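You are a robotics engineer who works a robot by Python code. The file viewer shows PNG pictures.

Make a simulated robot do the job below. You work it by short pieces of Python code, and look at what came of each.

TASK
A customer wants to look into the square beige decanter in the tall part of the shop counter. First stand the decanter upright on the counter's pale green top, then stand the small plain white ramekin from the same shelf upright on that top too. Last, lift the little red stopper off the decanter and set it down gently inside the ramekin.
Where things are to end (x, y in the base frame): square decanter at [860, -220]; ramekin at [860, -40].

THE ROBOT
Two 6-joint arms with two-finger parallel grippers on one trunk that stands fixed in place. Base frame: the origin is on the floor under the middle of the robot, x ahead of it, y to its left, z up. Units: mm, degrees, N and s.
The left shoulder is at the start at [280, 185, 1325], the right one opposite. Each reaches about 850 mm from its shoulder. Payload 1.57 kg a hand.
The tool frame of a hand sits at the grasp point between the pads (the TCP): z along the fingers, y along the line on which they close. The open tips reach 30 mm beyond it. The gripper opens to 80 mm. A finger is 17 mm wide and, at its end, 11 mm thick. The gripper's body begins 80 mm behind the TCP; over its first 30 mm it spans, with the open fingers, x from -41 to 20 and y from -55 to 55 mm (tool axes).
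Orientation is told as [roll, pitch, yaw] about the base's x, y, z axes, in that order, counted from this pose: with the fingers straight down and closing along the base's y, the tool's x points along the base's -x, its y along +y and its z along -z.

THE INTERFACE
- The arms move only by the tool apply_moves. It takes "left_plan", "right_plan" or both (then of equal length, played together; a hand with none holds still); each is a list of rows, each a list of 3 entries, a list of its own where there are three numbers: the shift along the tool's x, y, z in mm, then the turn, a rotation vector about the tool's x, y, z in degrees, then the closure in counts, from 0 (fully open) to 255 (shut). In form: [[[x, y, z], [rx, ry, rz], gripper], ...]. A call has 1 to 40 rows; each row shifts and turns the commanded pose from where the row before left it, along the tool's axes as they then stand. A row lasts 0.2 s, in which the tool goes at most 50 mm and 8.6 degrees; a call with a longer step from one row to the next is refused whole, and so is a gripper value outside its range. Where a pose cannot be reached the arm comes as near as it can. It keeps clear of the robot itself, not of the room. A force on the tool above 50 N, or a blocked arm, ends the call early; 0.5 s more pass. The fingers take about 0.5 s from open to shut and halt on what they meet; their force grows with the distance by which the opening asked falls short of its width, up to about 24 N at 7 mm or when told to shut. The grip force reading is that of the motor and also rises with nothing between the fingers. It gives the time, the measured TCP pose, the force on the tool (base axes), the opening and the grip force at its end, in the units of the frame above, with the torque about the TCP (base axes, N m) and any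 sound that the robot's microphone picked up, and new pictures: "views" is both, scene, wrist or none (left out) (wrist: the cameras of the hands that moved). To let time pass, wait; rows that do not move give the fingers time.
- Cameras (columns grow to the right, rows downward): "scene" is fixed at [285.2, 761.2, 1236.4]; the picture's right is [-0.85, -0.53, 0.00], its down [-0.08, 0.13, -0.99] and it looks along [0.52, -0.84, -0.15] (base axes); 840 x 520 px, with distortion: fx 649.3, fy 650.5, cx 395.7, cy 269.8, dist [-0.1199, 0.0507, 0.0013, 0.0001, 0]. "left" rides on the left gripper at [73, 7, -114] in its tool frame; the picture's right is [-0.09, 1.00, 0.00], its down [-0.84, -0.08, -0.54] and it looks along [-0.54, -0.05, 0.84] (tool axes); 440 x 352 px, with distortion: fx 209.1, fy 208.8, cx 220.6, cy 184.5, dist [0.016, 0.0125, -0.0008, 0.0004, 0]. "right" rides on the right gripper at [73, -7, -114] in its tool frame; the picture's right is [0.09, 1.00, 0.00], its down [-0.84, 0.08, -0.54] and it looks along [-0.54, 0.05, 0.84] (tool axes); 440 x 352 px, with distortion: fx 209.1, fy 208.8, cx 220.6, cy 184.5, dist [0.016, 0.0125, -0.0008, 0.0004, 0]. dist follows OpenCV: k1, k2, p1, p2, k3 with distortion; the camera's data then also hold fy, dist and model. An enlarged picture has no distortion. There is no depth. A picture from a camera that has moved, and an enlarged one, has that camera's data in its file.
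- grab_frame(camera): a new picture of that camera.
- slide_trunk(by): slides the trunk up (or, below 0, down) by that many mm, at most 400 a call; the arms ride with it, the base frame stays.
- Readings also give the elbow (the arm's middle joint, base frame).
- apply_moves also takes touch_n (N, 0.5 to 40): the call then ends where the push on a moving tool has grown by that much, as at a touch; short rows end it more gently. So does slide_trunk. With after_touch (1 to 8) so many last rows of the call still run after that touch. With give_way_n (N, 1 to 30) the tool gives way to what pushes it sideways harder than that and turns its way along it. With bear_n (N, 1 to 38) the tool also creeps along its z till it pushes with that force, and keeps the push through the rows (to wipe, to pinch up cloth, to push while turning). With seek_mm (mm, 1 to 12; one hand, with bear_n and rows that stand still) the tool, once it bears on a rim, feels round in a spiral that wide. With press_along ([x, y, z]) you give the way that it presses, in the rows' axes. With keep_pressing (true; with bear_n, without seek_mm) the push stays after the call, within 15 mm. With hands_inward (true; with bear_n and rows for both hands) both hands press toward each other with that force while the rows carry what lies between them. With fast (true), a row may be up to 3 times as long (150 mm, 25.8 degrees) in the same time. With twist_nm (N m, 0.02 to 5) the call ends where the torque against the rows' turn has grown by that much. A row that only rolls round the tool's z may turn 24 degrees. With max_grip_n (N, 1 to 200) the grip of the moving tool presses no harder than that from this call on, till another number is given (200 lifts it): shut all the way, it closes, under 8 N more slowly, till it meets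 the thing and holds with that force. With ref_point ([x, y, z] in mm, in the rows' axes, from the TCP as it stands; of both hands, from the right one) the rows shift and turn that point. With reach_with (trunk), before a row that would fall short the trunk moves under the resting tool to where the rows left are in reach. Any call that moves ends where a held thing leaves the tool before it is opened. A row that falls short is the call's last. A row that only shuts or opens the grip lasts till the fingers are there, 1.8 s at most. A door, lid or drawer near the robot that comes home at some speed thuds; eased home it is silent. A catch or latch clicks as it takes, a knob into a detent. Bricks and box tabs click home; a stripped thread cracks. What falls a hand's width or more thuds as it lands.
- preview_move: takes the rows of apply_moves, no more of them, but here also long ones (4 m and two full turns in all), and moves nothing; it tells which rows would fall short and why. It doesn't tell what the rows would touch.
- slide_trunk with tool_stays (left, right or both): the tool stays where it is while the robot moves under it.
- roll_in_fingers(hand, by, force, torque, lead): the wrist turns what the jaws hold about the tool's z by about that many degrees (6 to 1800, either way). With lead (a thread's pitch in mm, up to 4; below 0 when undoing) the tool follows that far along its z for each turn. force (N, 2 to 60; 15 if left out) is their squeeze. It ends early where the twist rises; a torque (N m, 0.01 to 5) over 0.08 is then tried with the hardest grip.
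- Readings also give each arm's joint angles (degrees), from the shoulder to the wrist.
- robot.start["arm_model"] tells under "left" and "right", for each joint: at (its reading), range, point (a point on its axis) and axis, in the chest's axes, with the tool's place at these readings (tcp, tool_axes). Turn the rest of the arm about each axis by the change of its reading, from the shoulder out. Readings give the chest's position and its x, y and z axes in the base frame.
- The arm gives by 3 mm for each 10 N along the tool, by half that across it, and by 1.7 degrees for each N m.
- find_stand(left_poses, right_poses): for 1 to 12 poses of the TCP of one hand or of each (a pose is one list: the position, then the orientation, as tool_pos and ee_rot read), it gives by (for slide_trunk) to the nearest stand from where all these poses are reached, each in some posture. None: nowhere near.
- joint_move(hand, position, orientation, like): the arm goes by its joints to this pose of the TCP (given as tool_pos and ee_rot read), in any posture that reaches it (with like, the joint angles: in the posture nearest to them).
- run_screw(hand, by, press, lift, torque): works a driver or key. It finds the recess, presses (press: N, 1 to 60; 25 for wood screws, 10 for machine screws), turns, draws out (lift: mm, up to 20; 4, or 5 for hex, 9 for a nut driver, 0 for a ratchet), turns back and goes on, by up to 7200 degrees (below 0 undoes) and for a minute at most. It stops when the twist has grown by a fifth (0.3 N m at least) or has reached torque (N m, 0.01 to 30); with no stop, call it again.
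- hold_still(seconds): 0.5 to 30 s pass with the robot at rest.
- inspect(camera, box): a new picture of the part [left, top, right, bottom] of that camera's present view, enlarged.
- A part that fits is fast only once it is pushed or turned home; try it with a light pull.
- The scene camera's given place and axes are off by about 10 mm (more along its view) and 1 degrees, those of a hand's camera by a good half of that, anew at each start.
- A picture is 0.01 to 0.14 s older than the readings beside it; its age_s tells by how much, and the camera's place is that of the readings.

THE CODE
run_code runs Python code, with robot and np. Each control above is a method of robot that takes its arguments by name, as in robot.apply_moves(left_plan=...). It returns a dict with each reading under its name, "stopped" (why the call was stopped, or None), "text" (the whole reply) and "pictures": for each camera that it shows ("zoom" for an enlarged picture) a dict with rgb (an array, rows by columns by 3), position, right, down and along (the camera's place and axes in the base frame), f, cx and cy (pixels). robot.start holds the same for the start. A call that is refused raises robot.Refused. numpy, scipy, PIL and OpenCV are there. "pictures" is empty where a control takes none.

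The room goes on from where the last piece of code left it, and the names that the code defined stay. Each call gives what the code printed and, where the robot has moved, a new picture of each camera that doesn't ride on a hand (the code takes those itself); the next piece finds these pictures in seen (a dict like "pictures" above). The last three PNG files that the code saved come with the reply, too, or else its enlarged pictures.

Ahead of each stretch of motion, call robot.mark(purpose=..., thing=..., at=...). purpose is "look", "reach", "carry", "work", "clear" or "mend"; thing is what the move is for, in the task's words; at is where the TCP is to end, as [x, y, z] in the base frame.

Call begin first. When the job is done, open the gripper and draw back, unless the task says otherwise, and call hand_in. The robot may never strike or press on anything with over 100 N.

Request:
begin()

```text
The code runs in /workdir/runs/start0.
time_s: 0.0
left_tool_pos: [551.7, 155.2, 1320.3]
left_ee_rot: [0.1, 0.0, 0.0]
left_ft_force: [0.7, 0.0, 0.0]
left_torque: [-0.02, 0.01, 0.01]
left_grip_width: 80.0
left_grip_force: 0.1
left_joint angles: [-6.1, -6.0, 0.0, 124.9, 0.0, 61.1, 6.1]
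left_elbow: [280.3, 186.3, 1655.6]
right_tool_pos: [510.3, -260.6, 1272.5]
right_ee_rot: [0.0, 0.0, 0.1]
right_ft_force: [0.3, -0.1, 0.6]
right_torque: [-0.01, -0.02, 0.04]
right_grip_width: 80.0
right_grip_force: 0.1
right_joint angles: [18.1, -6.9, 0.0, 136.2, 0.0, 50.7, -18.1]
right_elbow: [273.7, -184.4, 1656.9]
trunk travel left (down, up): [-920.0, 70.0]
chest position: [279.9, -1.0, 1325.3]
chest axes: [[1.0, 0.0, -0.0001], [0.0, 1.0, 0.0], [0.0001, 0.0, 1.0]]
at 0 s; pictures: scene
```

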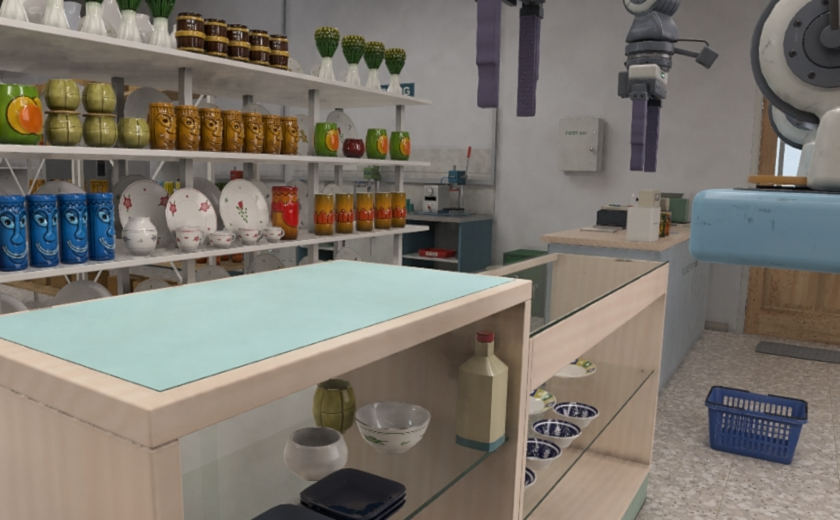

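```python
from PIL import Image
import cv2
print(robot.start.keys())
print(robot.start['arm_model'])
print({k:v for k,v in robot.start['pictures']['scene'].items() if k!='rgb'})
def save(p,name,s=1):
    im=Image.fromarray(np.asarray(p['rgb']).astype(np.uint8))
    if s!=1: im=im.resize((int(im.width*s),int(im.height*s)),Image.LANCZOS)
    im.save(name)
S0=robot.start['pictures']['scene']
L0=robot.grab_frame(camera='left')['pictures']['left']
R0=robot.grab_frame(camera='right')['pictures']['right']
save(L0,'l0.png',2);save(R0,'r0.png',2)
Z0=robot.inspect(camera='scene',box=[260,300,560,520])['pictures']['zoom']
save(Z0,'z0.png')
for p in (L0,R0,Z0): print({k:v for k,v in p.items() if k!='rgb'},p['rgb'].shape)
```

```text
dict_keys(['stopped', 'text', 'time_s', 'left_tool_pos', 'left_ee_rot', 'left_ft_force', 'left_torque', 'left_grip_width', 'left_grip_force', 'left_joint angles', 'left_elbow', 'right_tool_pos', 'right_ee_rot', 'right_ft_force', 'right_torque', 'right_grip_width', 'right_grip_force', 'right_joint angles', 'right_elbow', 'trunk travel left (down, up)', 'chest position', 'chest axes', 'pictures', 'arm_model'])
{'left': {'at': [-6.09, -6.03, 0.0, 124.9, 0.0, 61.11, 6.09], 'range': [[-112.0, 112.0], [-18.0, 155.0], [0.0, 0.0], [2.0, 147.0], [-164.0, 164.0], [-115.0, 115.0], [-172.0, 172.0]], 'point': [[-0.1, 185.0, -99.9], [-0.1, 185.0, 0.1], [-10.4, 186.1, 98.1], [0.7, 184.9, 330.6], [98.9, 174.4, 316.7], [271.5, 156.0, 221.0], [271.5, 156.0, 151.0]], 'axis': [[-0.0001, 0.0, 1.0], [0.1062, 0.9943, 0.0], [0.0, 0.0, 0.0], [0.1062, 0.9943, 0.0], [-0.8707, 0.093, 0.4829], [0.1062, 0.9943, 0.0], [-0.0003, 0.0, 1.0]], 'slides': [False, False, False, False, False, False, False], 'tcp': [271.5, 156.0, -4.0], 'tool_axes': [[-1.0, 0.0, -0.0003], [0.0, 1.0, 0.0], [0.0003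, 0.0, -1.0]]}, 'right': {'at': [18.07, -6.9, 0.0, 136.24, -0.01, 50.68, -18.07], 'range': [[-112.0, 112.0], [-18.0, 155.0], [0.0, 0.0], [2.0, 147.0], [-164.0, 164.0], [-115.0, 115.0], [-172.0, 172.0]], 'point': [[-0.1, -185.0, -99.9], [-0.1, -185.0, 0.1], [-11.4, -181.3, 98.0], [-4.2, -183.7, 330.6], [85.8, -213.0, 299.0], [231.5, -260.5, 173.4], [231.5, -260.6, 103.4]], 'axis': [[0.0001, 0.0, -1.0], [0.3102, 0.9507, 0.0], [0.0, 0.0, 0.0], [0.3102, 0.9507, 0.0], [0.7354, -0.2399, -0.6338], [0.3101, 0.9507, -0.0001], [-0.0001, 0.0, -1.0]], 'slides': [False, False, False, False, False, False, False], 'tcp': [231.5, -260.6, -51.6], 'tool_axes': [[-1.0, 0.0, 0.0001], [0.0, 1.0, 0.0], [-0.0001, 0.0, -1.0]]}}
{'position': array([ 285.2,  761.2, 1236.4]), 'right': array([-0.8487, -0.5289,  0.    ]), 'down': array([-0.0808,  0.1297, -0.9883]), 'along': array([ 0.5227, -0.8387, -0.1528]), 'f': 649.3, 'cx': 395.7, 'cy': 269.8, 'fy': 650.5, 'dist': array([-1.199e-01,  5.070e-02,  1.300e-03,  1.000e-04,  0.000e+00]), 'model': 'radial', 'age_s': 0.023}
{'position': array([ 479.4,  162.3, 1435. ]), 'right': array([0.0913, 0.9958, 0.0016]), 'down': array([ 0.8366, -0.0776,  0.5424]), 'along': array([ 0.5402, -0.0482, -0.8402]), 'f': 209.1, 'cx': 220.6, 'cy': 184.5, 'fy': 208.8, 'dist': array([ 0.016 ,  0.0125, -0.0008,  0.0004,  0.    ]), 'model': 'radial', 'age_s': 0.04} (352, 440, 3)
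{'position': array([ 437.8, -267.3, 1386.4]), 'right': array([-0.0931,  0.9956, -0.    ]), 'down': array([0.8372, 0.0783, 0.5413]), 'along': array([ 0.5389,  0.0504, -0.8408]), 'f': 209.1, 'cx': 220.6, 'cy': 184.5, 'fy': 208.8, 'dist': array([ 0.016 ,  0.0125, -0.0008,  0.0004,  0.    ]), 'model': 'radial', 'age_s': 0.027} (352, 440, 3)
{'position': array([ 285.2,  761.2, 1236.4]), 'right': array([-0.8487, -0.5289,  0.    ]), 'down': array([-0.0808,  0.1297, -0.9883]), 'along': array([ 0.5227, -0.8387, -0.1528]), 'f': 1496.5, 'cx': 385.8, 'cy': -69.5, 'age_s': 0.023} (519, 840, 3)
at 0 s; pictures: l0.png, r0.png, z0.png
```

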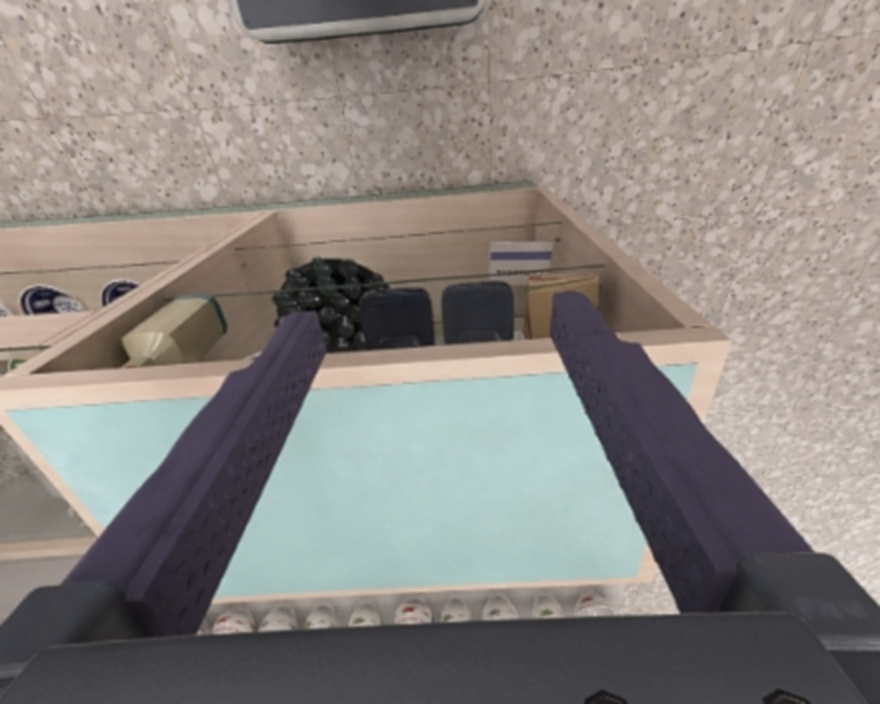

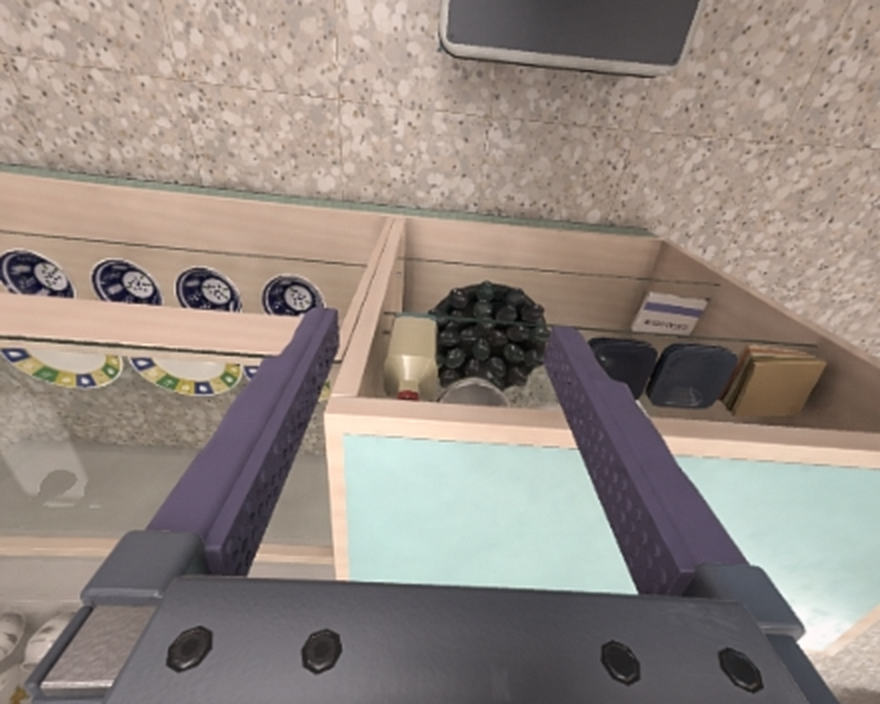

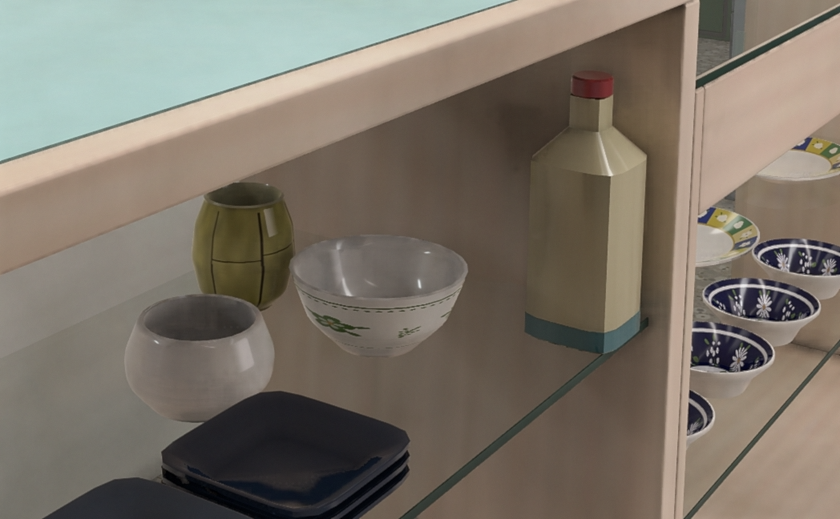

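```python
Z1=robot.inspect(camera='scene',box=[420,320,560,460])['pictures']['zoom']; save(Z1,'z1.png')
ZR=robot.inspect(camera='right',box=[150,130,290,240])['pictures']['zoom']; save(ZR,'zr.png')
ZL=robot.inspect(camera='left',box=[0,110,150,230])['pictures']['zoom']; save(ZL,'zl.png')
for p in (Z1,ZR,ZL): print({k:v for k,v in p.items() if k!='rgb'},p['rgb'].shape)
```

```text
{'position': array([ 285.2,  761.2, 1236.4]), 'right': array([-0.8487, -0.5289,  0.    ]), 'down': array([-0.0808,  0.1297, -0.9883]), 'along': array([ 0.5227, -0.8387, -0.1528]), 'f': 2362.4, 'cx': 71.6, 'cy': -182.4, 'age_s': 0.023} (519, 840, 3)
{'position': array([ 437.8, -267.3, 1386.4]), 'right': array([-0.0931,  0.9956, -0.    ]), 'down': array([0.8372, 0.0783, 0.5413]), 'along': array([ 0.5389,  0.0504, -0.8408]), 'f': 658.3, 'cx': 221.8, 'cy': 173.6, 'age_s': 0.027} (351, 440, 3)
{'position': array([ 479.4,  162.3, 1435. ]), 'right': array([0.0913, 0.9958, 0.0016]), 'down': array([ 0.8366, -0.0776,  0.5424]), 'along': array([ 0.5402, -0.0482, -0.8402]), 'f': 612.8, 'cx': 636.8, 'cy': 217.3, 'age_s': 0.04} (351, 440, 3)
at 0 s; pictures: z1.png, zr.png, zl.png
```

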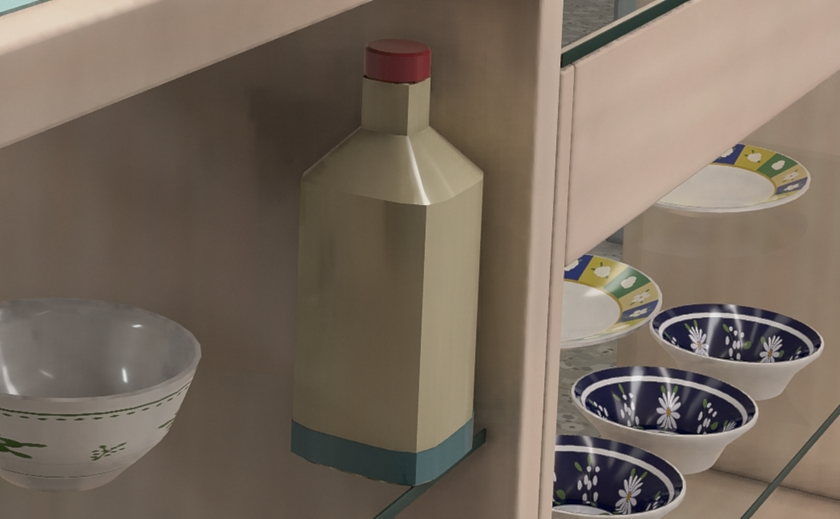

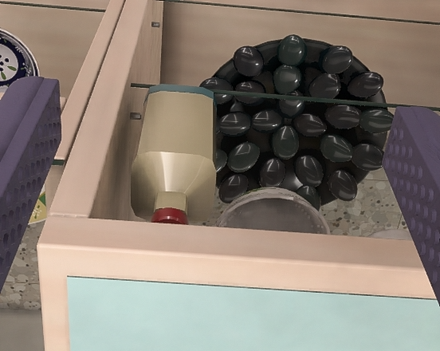

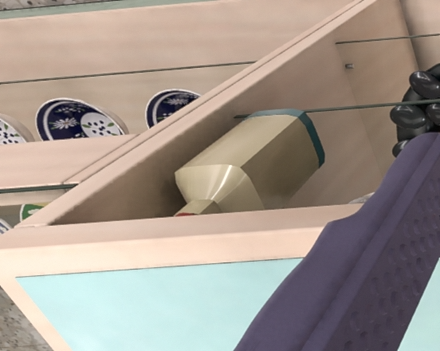

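```python
from scipy.spatial.transform import Rotation as Rot
from scipy.optimize import least_squares
np.set_printoptions(precision=1,suppress=True)
def ray(p,u,v):
    fy=p.get('fy',p['f'])
    if 'dist' in p and p['dist'] is not None:
        K=np.array([[p['f'],0,p['cx']],[0,fy,p['cy']],[0,0,1.]])
        x,y=cv2.undistortPoints(np.array([[[u,v]]],float),K,np.array(p['dist'],float))[0,0]
    else: x,y=(u-p['cx'])/p['f'],(v-p['cy'])/fy
    d=np.array(p['right'])*x+np.array(p['down'])*y+np.array(p['along'])
    return np.array(p['position'],float),d/np.linalg.norm(d)
def proj(p,X):
    X=np.atleast_2d(X).astype(float)-p['position']
    c=np.stack([X@p['right'],X@p['down'],X@p['along']],1)
    K=np.array([[p['f'],0,p['cx']],[0,p.get('fy',p['f']),p['cy']],[0,0,1.]])
    return cv2.projectPoints(c,np.zeros(3),np.zeros(3),K,np.array(p.get('dist',np.zeros(5)),float))[0][:,0].squeeze()
def tri(*obs):
    A=np.zeros((3,3));b=np.zeros(3);rs=[ray(*o) for o in obs]
    for o,d in rs:
        M=np.eye(3)-np.outer(d,d);A+=M;b+=M@o
    X=np.linalg.solve(A,b)
    return X,[round(float(np.linalg.norm(np.cross(X-o,d))),1) for o,d in rs]
def onp(p,u,v,ax,val):
    o,d=ray(p,u,v);return o+d*(val-o[ax])/d[ax]
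print('green near right',tri((S0,518,279),(ZR,67,276),(ZL,16,277)))
print('green near left',tri((S0,160,391),(L0,697/2,364/2)))
print('green far right',tri((S0,338,260),(L0,7/2,410/2)))
print('top near right',tri((S0,531,281),(ZR,39,243)))
print('top near left',tri((S0,151,409),(L0,728/2,342/2)))
print('dec base near left',tri((Z1,415,486),(ZR,213,92),(ZL,303,110)))
print('dec base near right',tri((Z1,473,447),(ZR,149,88),(ZL,250,114)))
print('dec shoulder near left',tri((Z1,427,205),(ZR,214,161),(ZL,240,167)))
print('dec shoulder near right',tri((Z1,484,176),(ZR,133,158),(ZL,175,173)))
print('dec shoulder far left',tri((Z1,301,180),(ZL,262,205)))
print('dec base far left',tri((Z1,291,451),(ZL,324,161)))
print('shelf right corner',tri((Z1,486,430),(ZR,131,85),(ZL,235,116)))
print('stopper',tri((Z1,398,46),(ZR,169,222)))
ZL2=robot.inspect(camera='left',box=[110,110,300,220])['pictures']['zoom']; save(ZL2,'zl2.png',2)
ZR2=robot.inspect(camera='right',box=[230,140,430,250])['pictures']['zoom']; save(ZR2,'zr2.png',2)
Z2=robot.inspect(camera='scene',box=[240,380,440,520])['pictures']['zoom']; save(Z2,'z2.png')
```

```text
green near right (array([ 727.7, -346.3, 1051.5]), [19.6, 12.7, 7.7])
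green near left (array([ 746. ,  415.9, 1047.3]), [1.9, 1.9])
green far right (array([ 739.5,  -64.5, 1154.9]), [143.2, 143.2])
top near right (array([ 705.1, -362.8, 1043.2]), [14.6, 14.6])
top near left (array([ 723. ,  443.4, 1044.2]), [1.9, 1.9])
dec base near left (array([ 731.5, -254.3,  745.9]), [14.5, 14.2, 7.0])
dec base near right (array([ 732.1, -322.6,  741.8]), [17.2, 16.7, 6.8])
dec shoulder near left (array([ 728.8, -251.7,  891.1]), [16.1, 13.2, 6.4])
dec shoulder near right (array([ 731.1, -322.6,  887.6]), [18.7, 15.8, 6.3])
dec shoulder far left (array([ 788.2, -267. ,  876.5]), [2.3, 2.3])
dec base far left (array([ 803.6, -273.9,  729.7]), [5.6, 5.6])
shelf right corner (array([ 731.8, -341.3,  743.1]), [16.0, 14.9, 6.4])
stopper (array([ 754.6, -281.7,  953.5]), [9.5, 9.5])
at 0 s; pictures: zl2.png, zr2.png, z2.png
```

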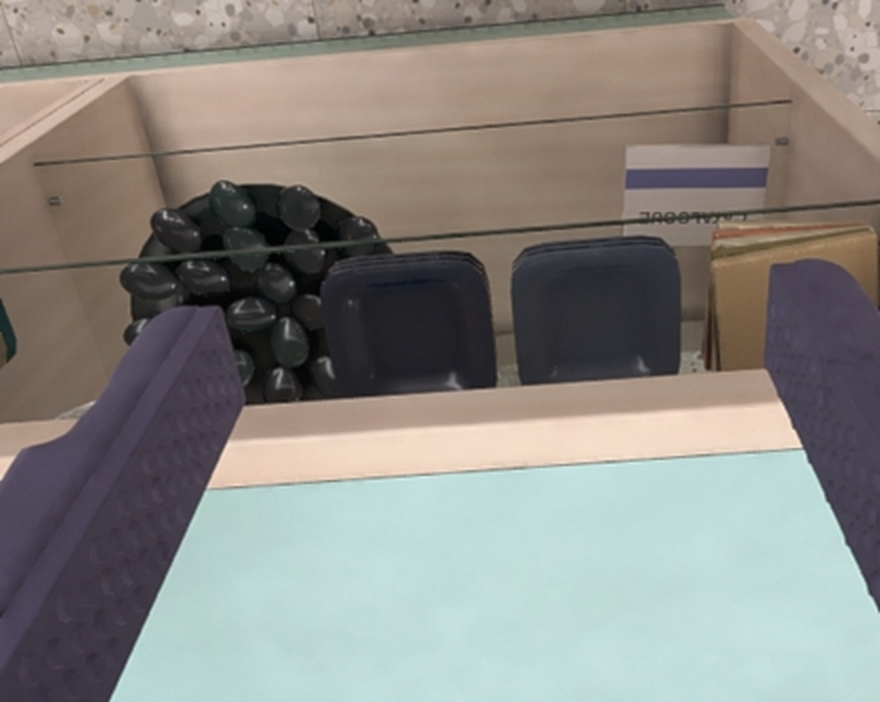

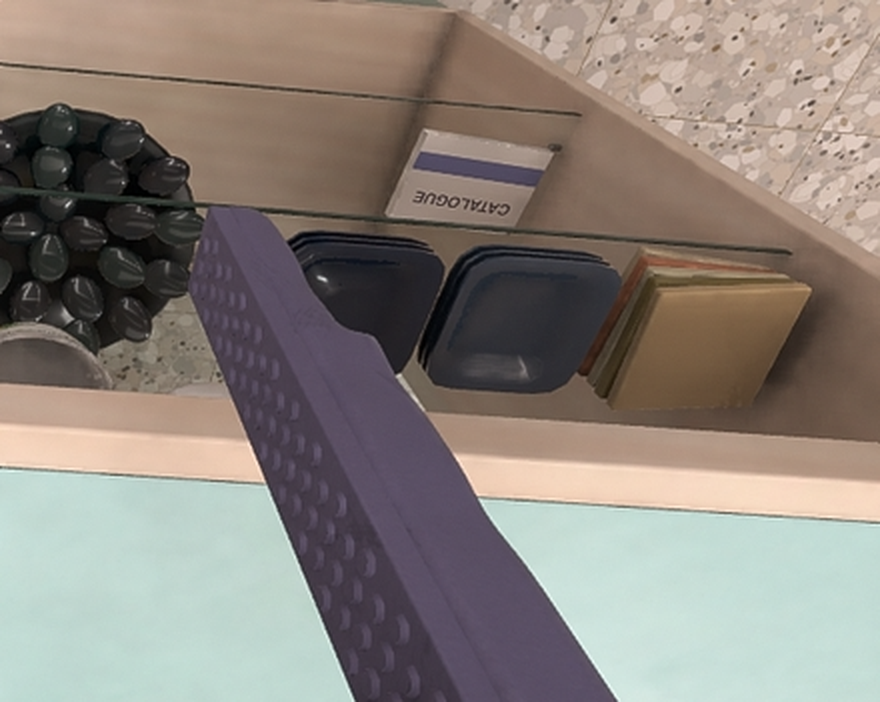

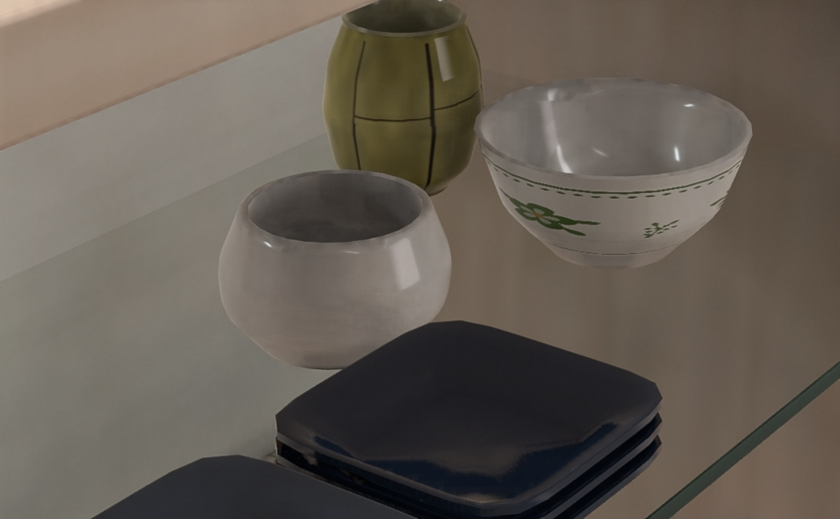

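```python
Z3=robot.inspect(camera='scene',box=[440,250,580,340])['pictures']['zoom']; save(Z3,'z3.png')
Z4=robot.inspect(camera='scene',box=[100,370,240,460])['pictures']['zoom']; save(Z4,'z4.png')
ZL3=robot.inspect(camera='left',box=[250,85,385,193])['pictures']['zoom']; save(ZL3,'zl3.png',2)
```

```text
at 0 s; pictures: z3.png, z4.png, zl3.png
```

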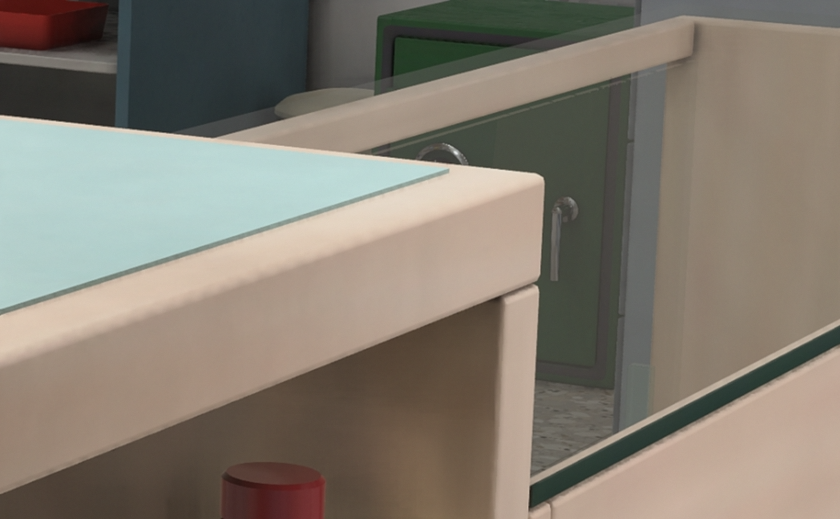

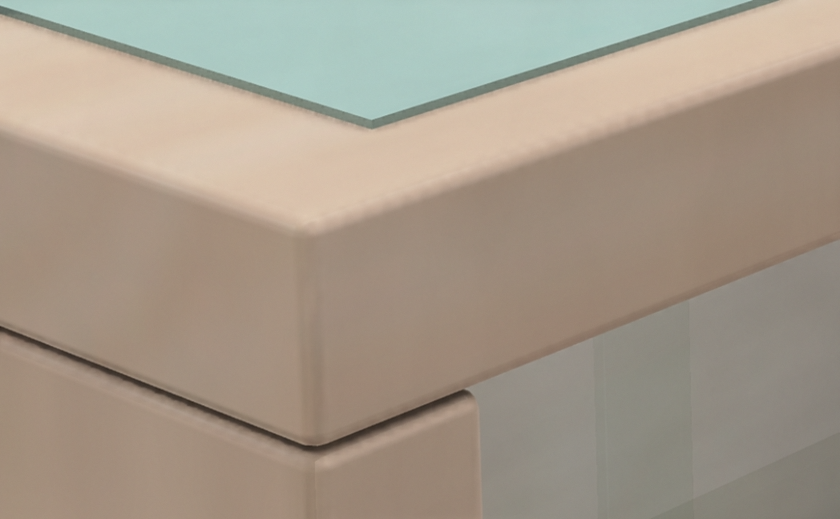

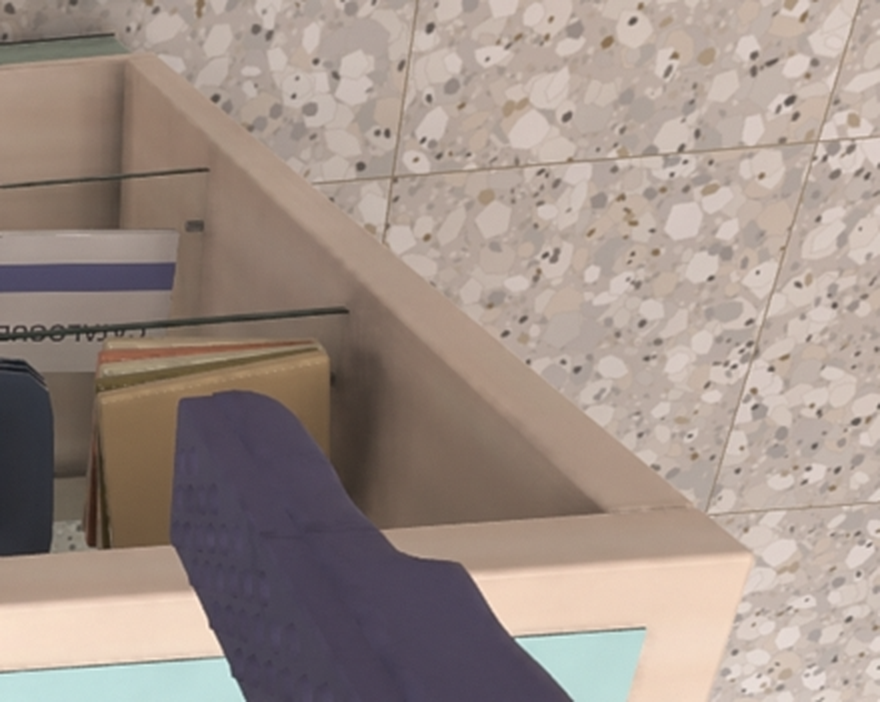

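```python
ZR3=robot.inspect(camera='right',box=[140,140,230,212])['pictures']['zoom']; save(ZR3,'zr3.png',2)
ZR4=robot.inspect(camera='right',box=[160,95,350,185])['pictures']['zoom']; save(ZR4,'zr4.png',2)
Z5=robot.inspect(camera='scene',box=[270,230,410,320])['pictures']['zoom']; save(Z5,'z5.png')
```

```text
at 0 s; pictures: zr3.png, zr4.png, z5.png
```

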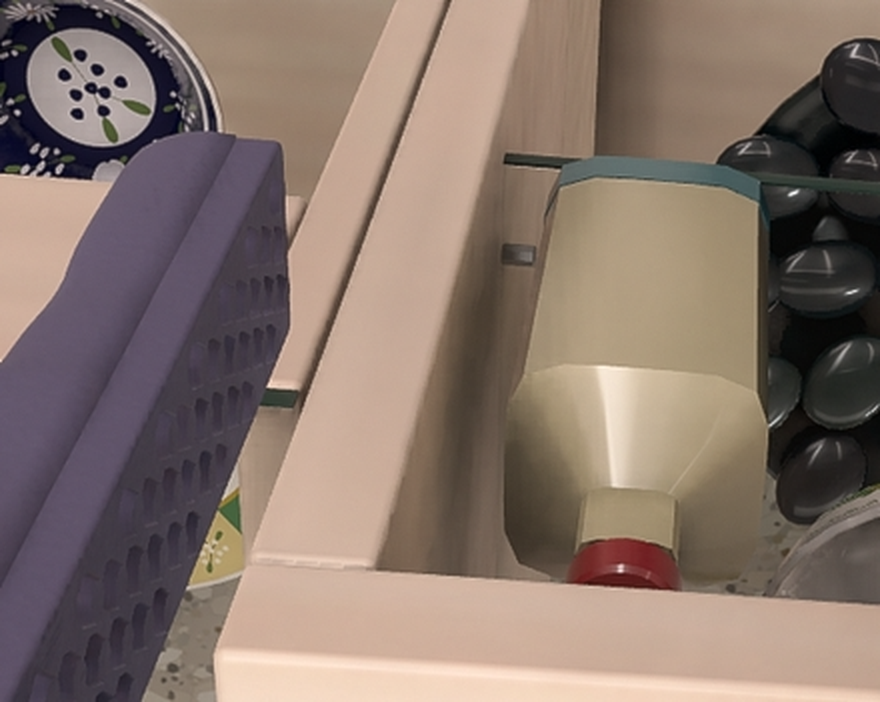

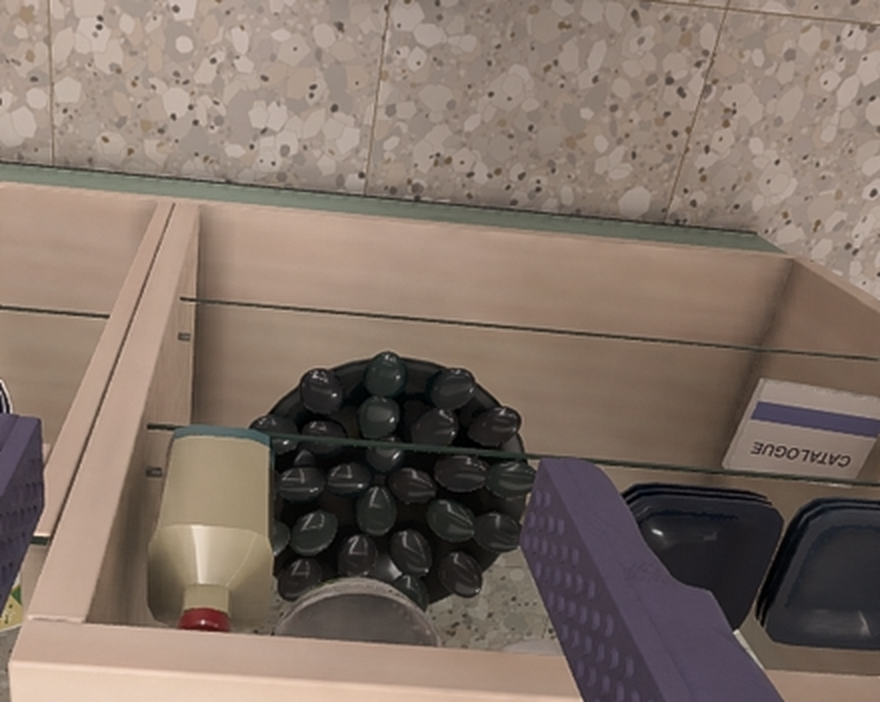

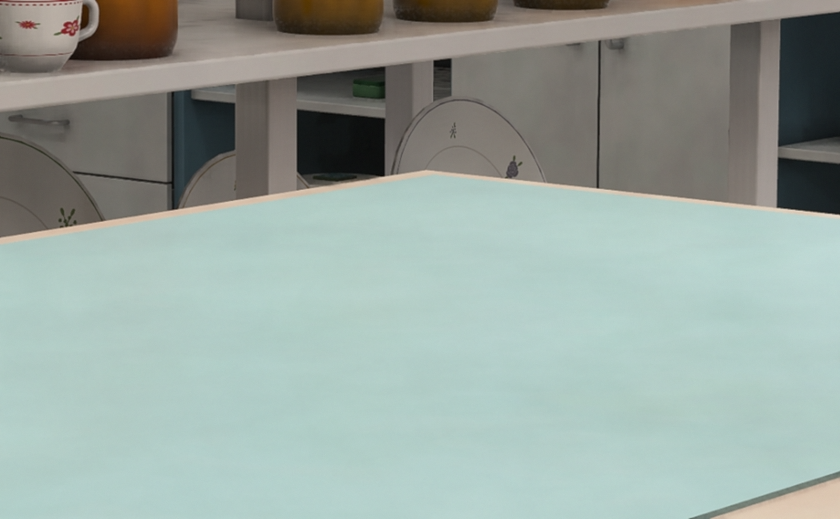

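```python
Z6=robot.inspect(camera='scene',box=[440,60,580,150])['pictures']['zoom']; save(Z6,'z6.png')
Z7=robot.inspect(camera='scene',box=[580,95,720,185])['pictures']['zoom']; save(Z7,'z7.png')
Z8=robot.inspect(camera='scene',box=[540,0,840,190])['pictures']['zoom']; save(Z8,'z8.png')
R_home=np.diag([-1.,1,-1])
def Rof(rpy): return Rot.from_euler('xyz',rpy,degrees=True).as_matrix()@R_home
def rpyof(R): return Rot.from_matrix(R@R_home.T).as_euler('xyz',degrees=True)
st=robot.start
for h,Z in (('left',Z6),('right',Z7)):
    R=Rof(st[h+'_ee_rot']);t=np.array(st[h+'_tool_pos'])
    for sy in (1,-1):
        for sx in (1,-1):
            for w in (40,51):
                print(h,sx,sy*w,proj(Z,t+R@np.array([sx*8.5,sy*w,30])))
R=Rof(st['right_ee_rot']);t=np.array(st['right_tool_pos'])
for sx in (1,-1): print('R',sx,2*proj(ZR3,t+R@np.array([sx*8.5,-40,30])),2*proj(ZR2,t+R@np.array([sx*8.5,40,30])))
R=Rof(st['left_ee_rot']);t=np.array(st['left_tool_pos'])
for sx in (1,-1): print('L',sx,2*proj(ZL2,t+R@np.array([sx*8.5,-40,30])),2*proj(ZL3,t+R@np.array([sx*8.5,40,30])))
```

```text
left 1 40 [256.  303.1]
left 1 51 [228.3 297.9]
left -1 40 [164.3 307.9]
left -1 51 [135.5 302.8]
left 1 -40 [434.8 336.6]
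left 1 -51 [456.6 340.7]
left -1 -40 [349.8 340.4]
left -1 -51 [372.5 344.4]
right 1 40 [264.  416.3]
right 1 51 [254.5 416.1]
right -1 40 [198.2 416.5]
right -1 51 [188.1 416.3]
right 1 -40 [327.8 417.9]
right 1 -51 [335.9 418.1]
right -1 -40 [265.7 418.1]
right -1 -51 [274.3 418.3]
R 1 [268.   77.6] [200.5 178.5]
R -1 [277.7 275.3] [178.4 266.1]
L 1 [258.2 308.8] [155.6 401.8]
L -1 [281.1 398.6] [149.5 534.2]
at 0 s; pictures: z6.png, z7.png, z8.png
```

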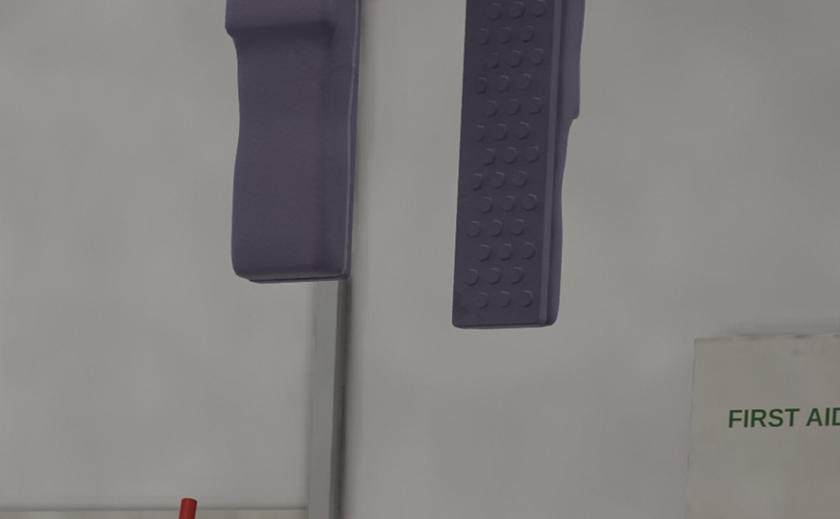

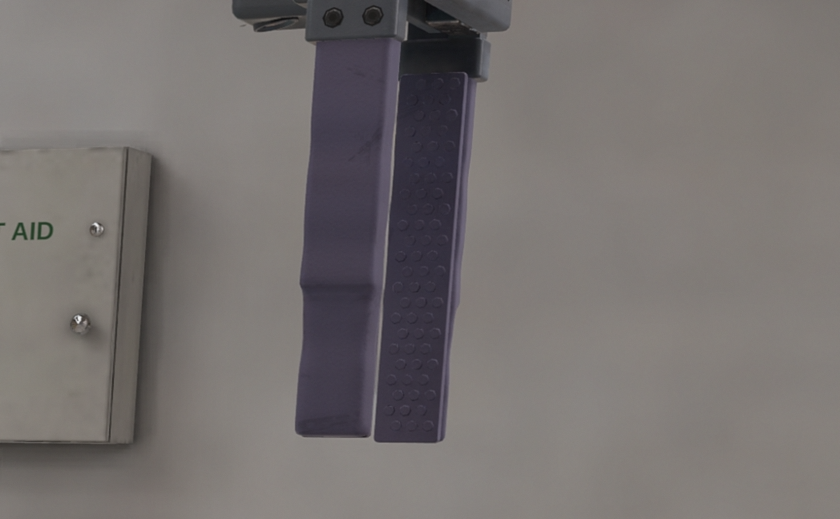

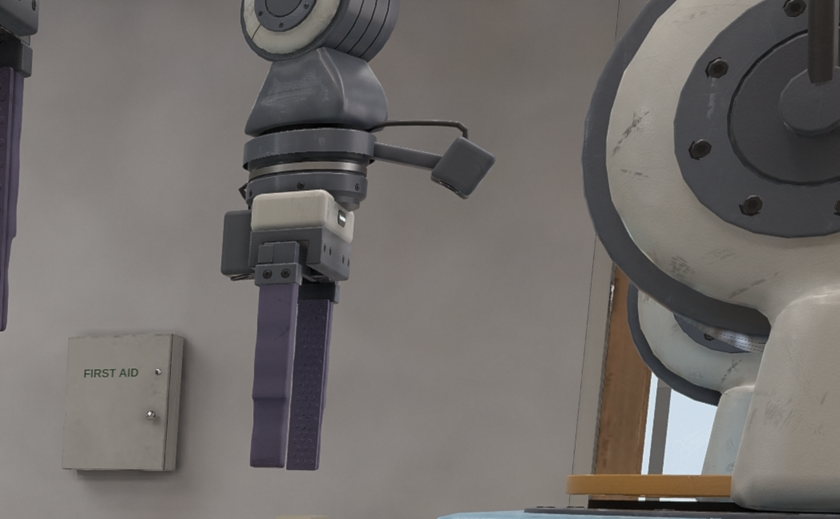

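```python
CORR={'scene':np.zeros(6),'left':np.zeros(6),'right':np.zeros(6)}
def cor(p,cam,c=None):
    c=CORR[cam] if c is None else c
    M=np.stack([p['right'],p['down'],p['along']],1).astype(float)
    U,_,Vt=np.linalg.svd(M);M=U@Vt
    q=dict(p);q['position']=np.array(p['position'],float)+M@c[:3]
    M2=M@Rot.from_rotvec(np.radians(c[3:])).as_matrix()
    q['right'],q['down'],q['along']=M2.T
    return q
def tp(h,v,s=st): return np.array(s[h+'_tool_pos'])+Rof(s[h+'_ee_rot'])@np.array(v,float)
P0=dict(psi=0,xg0=735,xg1=1150,yg0=-340,yg1=420,Hg=1048,xf=712,yw0=-340,yw1=420,Hu=1010,xs=732,Hs=742,Hs2=420,
        p1x=730,p1y=-255,p1z=890,p2x=730,p2y=-320,cx1=760,cy1=250,cz1=430,cx2=760,cy2=380,cz2=430,bx=760,by=380,bz=780)
def C(P,x,y,z):
    a=np.radians(P['psi']);return np.array([735+(x-735)*np.cos(a)-y*np.sin(a),(x-735)*np.sin(a)+y*np.cos(a),z])
def h2(u,v): return ((u+.5)/2-.5,(v+.5)/2-.5)
OBS=[] # cam,pic,uv,fn,sigma_px
def ob(cam,p,uv,fn,s=2): OBS.append((cam,p,np.array(uv,float),fn,s))
K_=lambda X:(lambda P:X)
ob('scene',Z6,(453,324),K_(tp('left',[-8.5,-40,30])),6);ob('scene',Z6,(541,320),K_(tp('left',[8.5,-40,30])),6);ob('scene',Z6,(350,278),K_(tp('left',[8.5,40,30])),6)
ob('scene',Z7,(374,441),K_(tp('right',[-8.5,-40,30])),4);ob('scene',Z7,(438,441),K_(tp('right',[8.5,-40,30])),4);ob('scene',Z7,(371,437),K_(tp('right',[8.5,40,30])),4)
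ob('right',ZR3,h2(281,140),K_(tp('right',[8.5,-40,30])),4);ob('right',ZR3,h2(289,332),K_(tp('right',[-8.5,-40,30])),4)
ob('right',ZR2,h2(209,207),K_(tp('right',[8.5,40,30])),2);ob('right',ZR2,h2(188,293),K_(tp('right',[-8.5,40,30])),2)
ob('left',ZL2,h2(221,305),K_(tp('left',[8.5,-40,30])),2);ob('left',ZL2,h2(245,397),K_(tp('left',[-8.5,-40,30])),2)
ob('left',ZL3,h2(178,399),K_(tp('left',[8.5,40,30])),3);ob('left',ZL3,h2(171,535),K_(tp('left',[-8.5,40,30])),3)
f=lambda P:C(P,P['xg0'],P['yg0'],P['Hg']); ob('scene',Z3,(449,169),f);ob('right',ZR,(67,277),f,1);ob('left',ZL,(16,278),f,1)
f=lambda P:C(P,P['xg0'],P['yg1'],P['Hg']); ob('scene',Z4,(372,119),f);ob('left',ZL3,h2(646,629),f,1)
f=lambda P:C(P,P['xg1'],P['yg0'],P['Hg']); ob('scene',Z5,(432,175),f,3)
f=lambda P:C(P,P['xg1'],P['yg1'],P['Hg']); ob('left',L0,h2(638,578),f,1)
f=lambda P:C(P,P['xf'],P['yw0'],P['Hu']); ob('scene',Z3,(502,296),f,3);ob('right',ZR3,h2(379,570),f,2);ob('left',ZL,(48,225),f,2)
f=lambda P:C(P,P['xf'],P['yw1'],P['Hu']); ob('scene',Z4,(480,386),f,4);ob('left',ZL3,h2(606,513),f,2)
f=lambda P:C(P,P['xs'],P['yw0'],P['Hs']); ob('scene',Z1,(486,428),f,2);ob('right',ZR3,h2(504,164),f,2);ob('left',ZL,(234,118),f,2)
f=lambda P:C(P,P['xs'],P['yw1'],P['Hs']); ob('right',ZR2,h2(792,254),f,1.5);ob('left',ZL3,h2(349,314),f,1.5)
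f=lambda P:C(P,P['xs'],P['yw0'],P['Hs2']); ob('right',ZR4,h2(180,299),f,1);ob('left',ZL2,h2(34,165),f,1)
f=lambda P:C(P,P['xs'],P['yw1'],P['Hs2']); ob('right',ZR2,h2(582,115),f,1);ob('left',ZL3,h2(209,171),f,1)
f=lambda P:np.array([P['cx1'],P['cy1'],P['cz1']]); ob('right',ZR2,h2(424,129),f,1);ob('left',ZL2,h2(626,146),f,1)
f=lambda P:np.array([P['cx2'],P['cy2'],P['cz1']]); ob('right',ZR2,h2(556,151),f,1);ob('left',ZL2,h2(770,146),f,1)
f=lambda P:np.array([P['p1x'],P['p1y'],P['p1z']]); ob('scene',Z1,(427,205),f,2);ob('right',ZR3,h2(755,390),f,3);ob('left',ZL,(239,167),f,2)
LINES=[] # cam,pic,uv,fnA,fnB,sig
def ln(cam,p,uv,fa,fb,s=2): LINES.append((cam,p,np.array(uv,float),fa,fb,s))
sa=lambda P:C(P,P['xs'],-300,P['Hs']);sb=lambda P:C(P,P['xs'],300,P['Hs'])
ln('scene',Z0,(401,518),sa,sb,2)
ga=lambda P:C(P,P['xg0'],-300,P['Hg']);gb=lambda P:C(P,P['xg0'],300,P['Hg'])
ln('right',ZR2,h2(878,523),ga,gb,1);ln('right',ZR2,h2(2,467),ga,gb,1)
ln('scene',Z5,(0,245),lambda P:C(P,P['xg1'],-300,P['Hg']),lambda P:C(P,P['xg1'],300,P['Hg']),2)
ln('scene',S0,(0,315.5),lambda P:C(P,P['xg1'],-300,P['Hg']),lambda P:C(P,P['xg1'],300,P['Hg']),1)
ln('scene',Z4,(0,5),lambda P:C(P,700,P['yg1'],P['Hg']),lambda P:C(P,1000,P['yg1'],P['Hg']),2)
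ln('right',R0,h2(349,578),lambda P:C(P,700,P['yg0'],P['Hg']),lambda P:C(P,1000,P['yg0'],P['Hg']),.7)
ln('left',L0,h2(220,597),lambda P:C(P,P['xg1'],-300,P['Hg']),lambda P:C(P,P['xg1'],300,P['Hg']),.7)
SIG={'scene':np.array([10,10,20,1,1,1.]),'left':np.array([6,6,12,.6,.6,.6]),'right':np.array([6,6,12,.6,.6,.6])}
EXTRA=[]
def bundle(verbose=True):
    global PP
    keys=list(P0);cams=list(CORR)
    def res(x):
        cs={c:x[6*i:6*i+6] for i,c in enumerate(cams)};P=dict(zip(keys,x[18:]))
        r=[]
        for cam,p,uv,fn,s in OBS: r+=list((proj(cor(p,cam,cs[cam]),fn(P))-uv)/s)
        for cam,p,uv,fa,fb,s in LINES:
            q=cor(p,cam,cs[cam]);o,d=ray(q,*uv);n=np.cross(fa(P)-o,fb(P)-o);r.append(n@d/np.linalg.norm(n)*p['f']/s)
        for e in EXTRA: r+=list(np.atleast_1d(e(P,cs)))
        for c in cams: r+=list(cs[c]/SIG[c])
        r+=[(P[k]-P0[k])/300 for k in keys]
        return np.array(r)
    x0=np.concatenate([CORR[c] for c in cams]+[[P0[k] for k in keys]])
    s=least_squares(res,x0,loss='soft_l1',f_scale=2,diff_step=None,x_scale='jac',jac='3-point')
    sd=np.sqrt(np.diag(np.linalg.inv(s.jac.T@s.jac)))
    for i,c in enumerate(cams): CORR[c]=s.x[6*i:6*i+6]; print(c,np.round(CORR[c],2).tolist(),np.round(sd[6*i:6*i+6],2).tolist())
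    PP=dict(zip(keys,s.x[18:]))
    print({k:(round(PP[k],1),round(sd[18+i],1)) for i,k in enumerate(keys)}.__repr__().replace('np.float64',''))
    if verbose: print(s.fun[:2*len(OBS)+len(LINES)])
bundle()
```

```text
scene [0.12, 4.14, 25.2, 0.42, -0.93, -1.19] [1.67, 0.99, 4.25, 0.06, 0.14, 0.09]
left [1.43, -0.99, 14.31, 0.1, 0.12, -0.24] [0.52, 0.53, 0.95, 0.13, 0.14, 0.11]
right [-1.84, -4.2, 0.56, 0.14, 0.2, 0.55] [0.53, 0.57, 1.17, 0.13, 0.14, 0.14]
{'psi': ((-0.3), (0.1)), 'xg0': ((743.1), (1.3)), 'xg1': ((1139.0), (3.8)), 'yg0': ((-344.9), (1.2)), 'yg1': ((412.6), (2.2)), 'Hg': ((1045.4), (1.5)), 'xf': ((719.7), (1.4)), 'yw0': ((-334.9), (1.5)), 'yw1': ((412.3), (2.4)), 'Hu': ((1008.7), (1.7)), 'xs': ((738.3), (1.8)), 'Hs': ((750.9), (2.9)), 'Hs2': ((460.0), (4.6)), 'p1x': ((734.8), (1.7)), 'p1y': ((-248.3), (1.8)), 'p1z': ((891.1), (2.3)), 'p2x': ((730.0), (300.0)), 'p2y': ((-320.0), (300.0)), 'cx1': ((765.2), (3.3)), 'cy1': ((249.6), (3.1)), 'cz1': ((471.4), (7.5)), 'cx2': ((777.1), (3.5)), 'cy2': ((392.1), (4.0)), 'cz2': ((430.0), (300.0)), 'bx': ((760.0), (300.0)), 'by': ((380.0), (300.0)), 'bz': ((780.0), (300.0))}
[-0.8 -0.  -0.6  0.1  0.6 -0.3 -0.2 -0.3 -0.  -0.1  0.8 -0.4  0.   0.3
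  0.3  0.7 -0.1 -0.8 -0.4 -0.6  0.3 -0.4  1.   1.3 -0.5 -1.3 -0.8  0.3
  0.1  0.1  0.2 -0.2 -0.3 -0.3 -0.1  0.4  0.1  0.2  0.2 -0.1 -1.   0.1
 -0.1  0.6  0.1  0.  -0.1  0.5  0.4 -0.2  0.2  0.2 -0.8  0.3 -0.5 -0.5
 -0.1  0.1  0.5  0.2  0.1 -0.4 -0.3 -0.4  0.   0.3  0.   0.   0.3 -0.3
  0.8  0.2 -0.8  0.1 -0.9 -0.   0.8 -0.3  0.1 -0.  -0.1  0.1  0.2  0.1
 -0.6 -0.5 -0.8 -0.3  0.9 -0.3  0.3 -0.7]
at 0 s; pictures: none, as the robot has not moved
```

```python
s_=lambda p:cor(p,'scene'); r_=lambda p:cor(p,'right'); l_=lambda p:cor(p,'left')
print('neck base near-left corner',tri((s_(Z1),408,135),(r_(ZR3),*h2(673,495)),(l_(ZL),212,201)))
# centre from silhouettes
def planeV(p,u,v):
    o,d=ray(p,u,v);n=np.array([-d[1],d[0]]);n/=np.linalg.norm(n);return n,n@o[:2]
for nm,(a,b) in dict(neck=((s_(Z1),395.5,105),(r_(ZR3),*h2(628,535))),stop=((s_(Z1),397.5,62),(r_(ZR3),*h2(625,580))),body=((s_(Z1),392.5,180),(r_(ZR3),*h2(636,480)))).items():
    n1,c1=planeV(*a);n2,c2=planeV(*b);c=np.linalg.solve([n1,n2],[c1,c2]);print(nm,c)
def atdist(p,u,v,c):
    o,d=ray(p,u,v);w=np.array(c[:2])-o[:2];D=np.linalg.norm(w);return o+d*D/(d[:2]@w/D)
for nm,uv in dict(top=(398,46),stopL=(364,62),stopR=(431,62),stopbot=(364,75),neckL=(362,100),neckR=(429,100),neckbaseL=(361,126),neckbaseR=(428,125),shL=(301,180),shR=(484,176),baseL=(291,451),baseR=(472,447)).items(): print(nm,atdist(s_(Z1),*uv,c))
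print('body right/left',onp(r_(ZR3),*h2(504,480),2,891),onp(r_(ZR3),*h2(768,480),2,891),onp(r_(ZR3),*h2(640,367),2,891))
print('neck right/left',onp(r_(ZR3),*h2(578,530),2,922),onp(r_(ZR3),*h2(681,530),2,922))
def fitcirc(p,pts,z):
    X=np.array([onp(p,u,v,2,z)[:2] for u,v in pts])
    s=least_squares(lambda c:np.linalg.norm(X-c[:2],axis=1)-c[2],[*X.mean(0),40]);return s.x,np.abs(s.fun).max()
for z in (805,815,825):
    print(z,'ramekin rim',fitcirc(s_(Z2),[(239,210),(434,206),(335,170),(335,251),(270,181),(400,179),(275,241),(400,238)],z))
    print(z,'bowl rim',fitcirc(s_(Z2),[(474,125),(752,124),(612,77),(615,181),(530,87),(700,90)],z))
print('ramekin base front',onp(s_(Z2),330,370,2,751),'bowl base front',onp(s_(Z2),612,268,2,751),'barrel',onp(s_(Z2),405,200,2,751))
print('plates',[onp(s_(Z2),*uv,2,782) for uv in [(450,321),(660,390),(520,505),(276,420)]])
print('ramekin in right cam',onp(r_(ZR2),*h2(190,384),2,785))
```

```text
neck base near-left corner (array([ 755.5, -269.7,  916.8]), [0.4, 0.6, 0.8])
neck [ 768.1 -281.1]
stop [ 767.8 -280.7]
body [ 767.8 -280.3]
top [ 767.7 -280.4  956.2]
stopL [ 782.2 -273.7  947.4]
stopR [ 753.1 -287.1  949.1]
stopbot [ 782.  -273.8  940.9]
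neckL [ 782.5 -273.6  928.4]
neckR [ 753.3 -287.   930.3]
neckbaseL [ 782.5 -273.6  915.4]
neckbaseR [ 753.3 -287.   917.8]
shL [ 808.1 -261.8  886.5]
shR [ 728.1 -298.6  894. ]
baseL [ 808.5 -261.6  746.8]
baseR [ 728.  -298.6  756. ]
body right/left [ 771.4 -318.6  891. ] [ 765.1 -242.   891. ] [ 729.9 -281.   891. ]
neck right/left [ 765.3 -294.9  922. ] [ 763.  -266.4  922. ]
805 ramekin rim (array([942.9, -27.9,  44.1]), np.float64(1.7418415848338))
805 bowl rim (array([ 896.6, -184.8,   69.2]), np.float64(0.8371507686837845))
815 ramekin rim (array([927.7,  -9.7,  43.1]), np.float64(1.7007076727307577))
815 bowl rim (array([ 882.4, -163. ,   67.6]), np.float64(0.8173812896488499))
825 ramekin rim (array([912.5,   8.4,  42. ]), np.float64(1.6595737271191098))
825 bowl rim (array([ 868.3, -141.1,   66. ]), np.float64(0.7976118087601094))
ramekin base front [915.1   9.4 751. ] bowl base front [ 872.1 -147.6  751. ] barrel [1003.4 -154.2  751. ]
plates [array([862.1,  -6.1, 782. ]), array([756.4,  -5.7, 782. ]), array([751.7,  97.1, 782. ]), array([865.5, 100.4, 782. ])]
ramekin in right cam [877.1 -40.5 785. ]
at 0 s; pictures: none, as the robot has not moved
```

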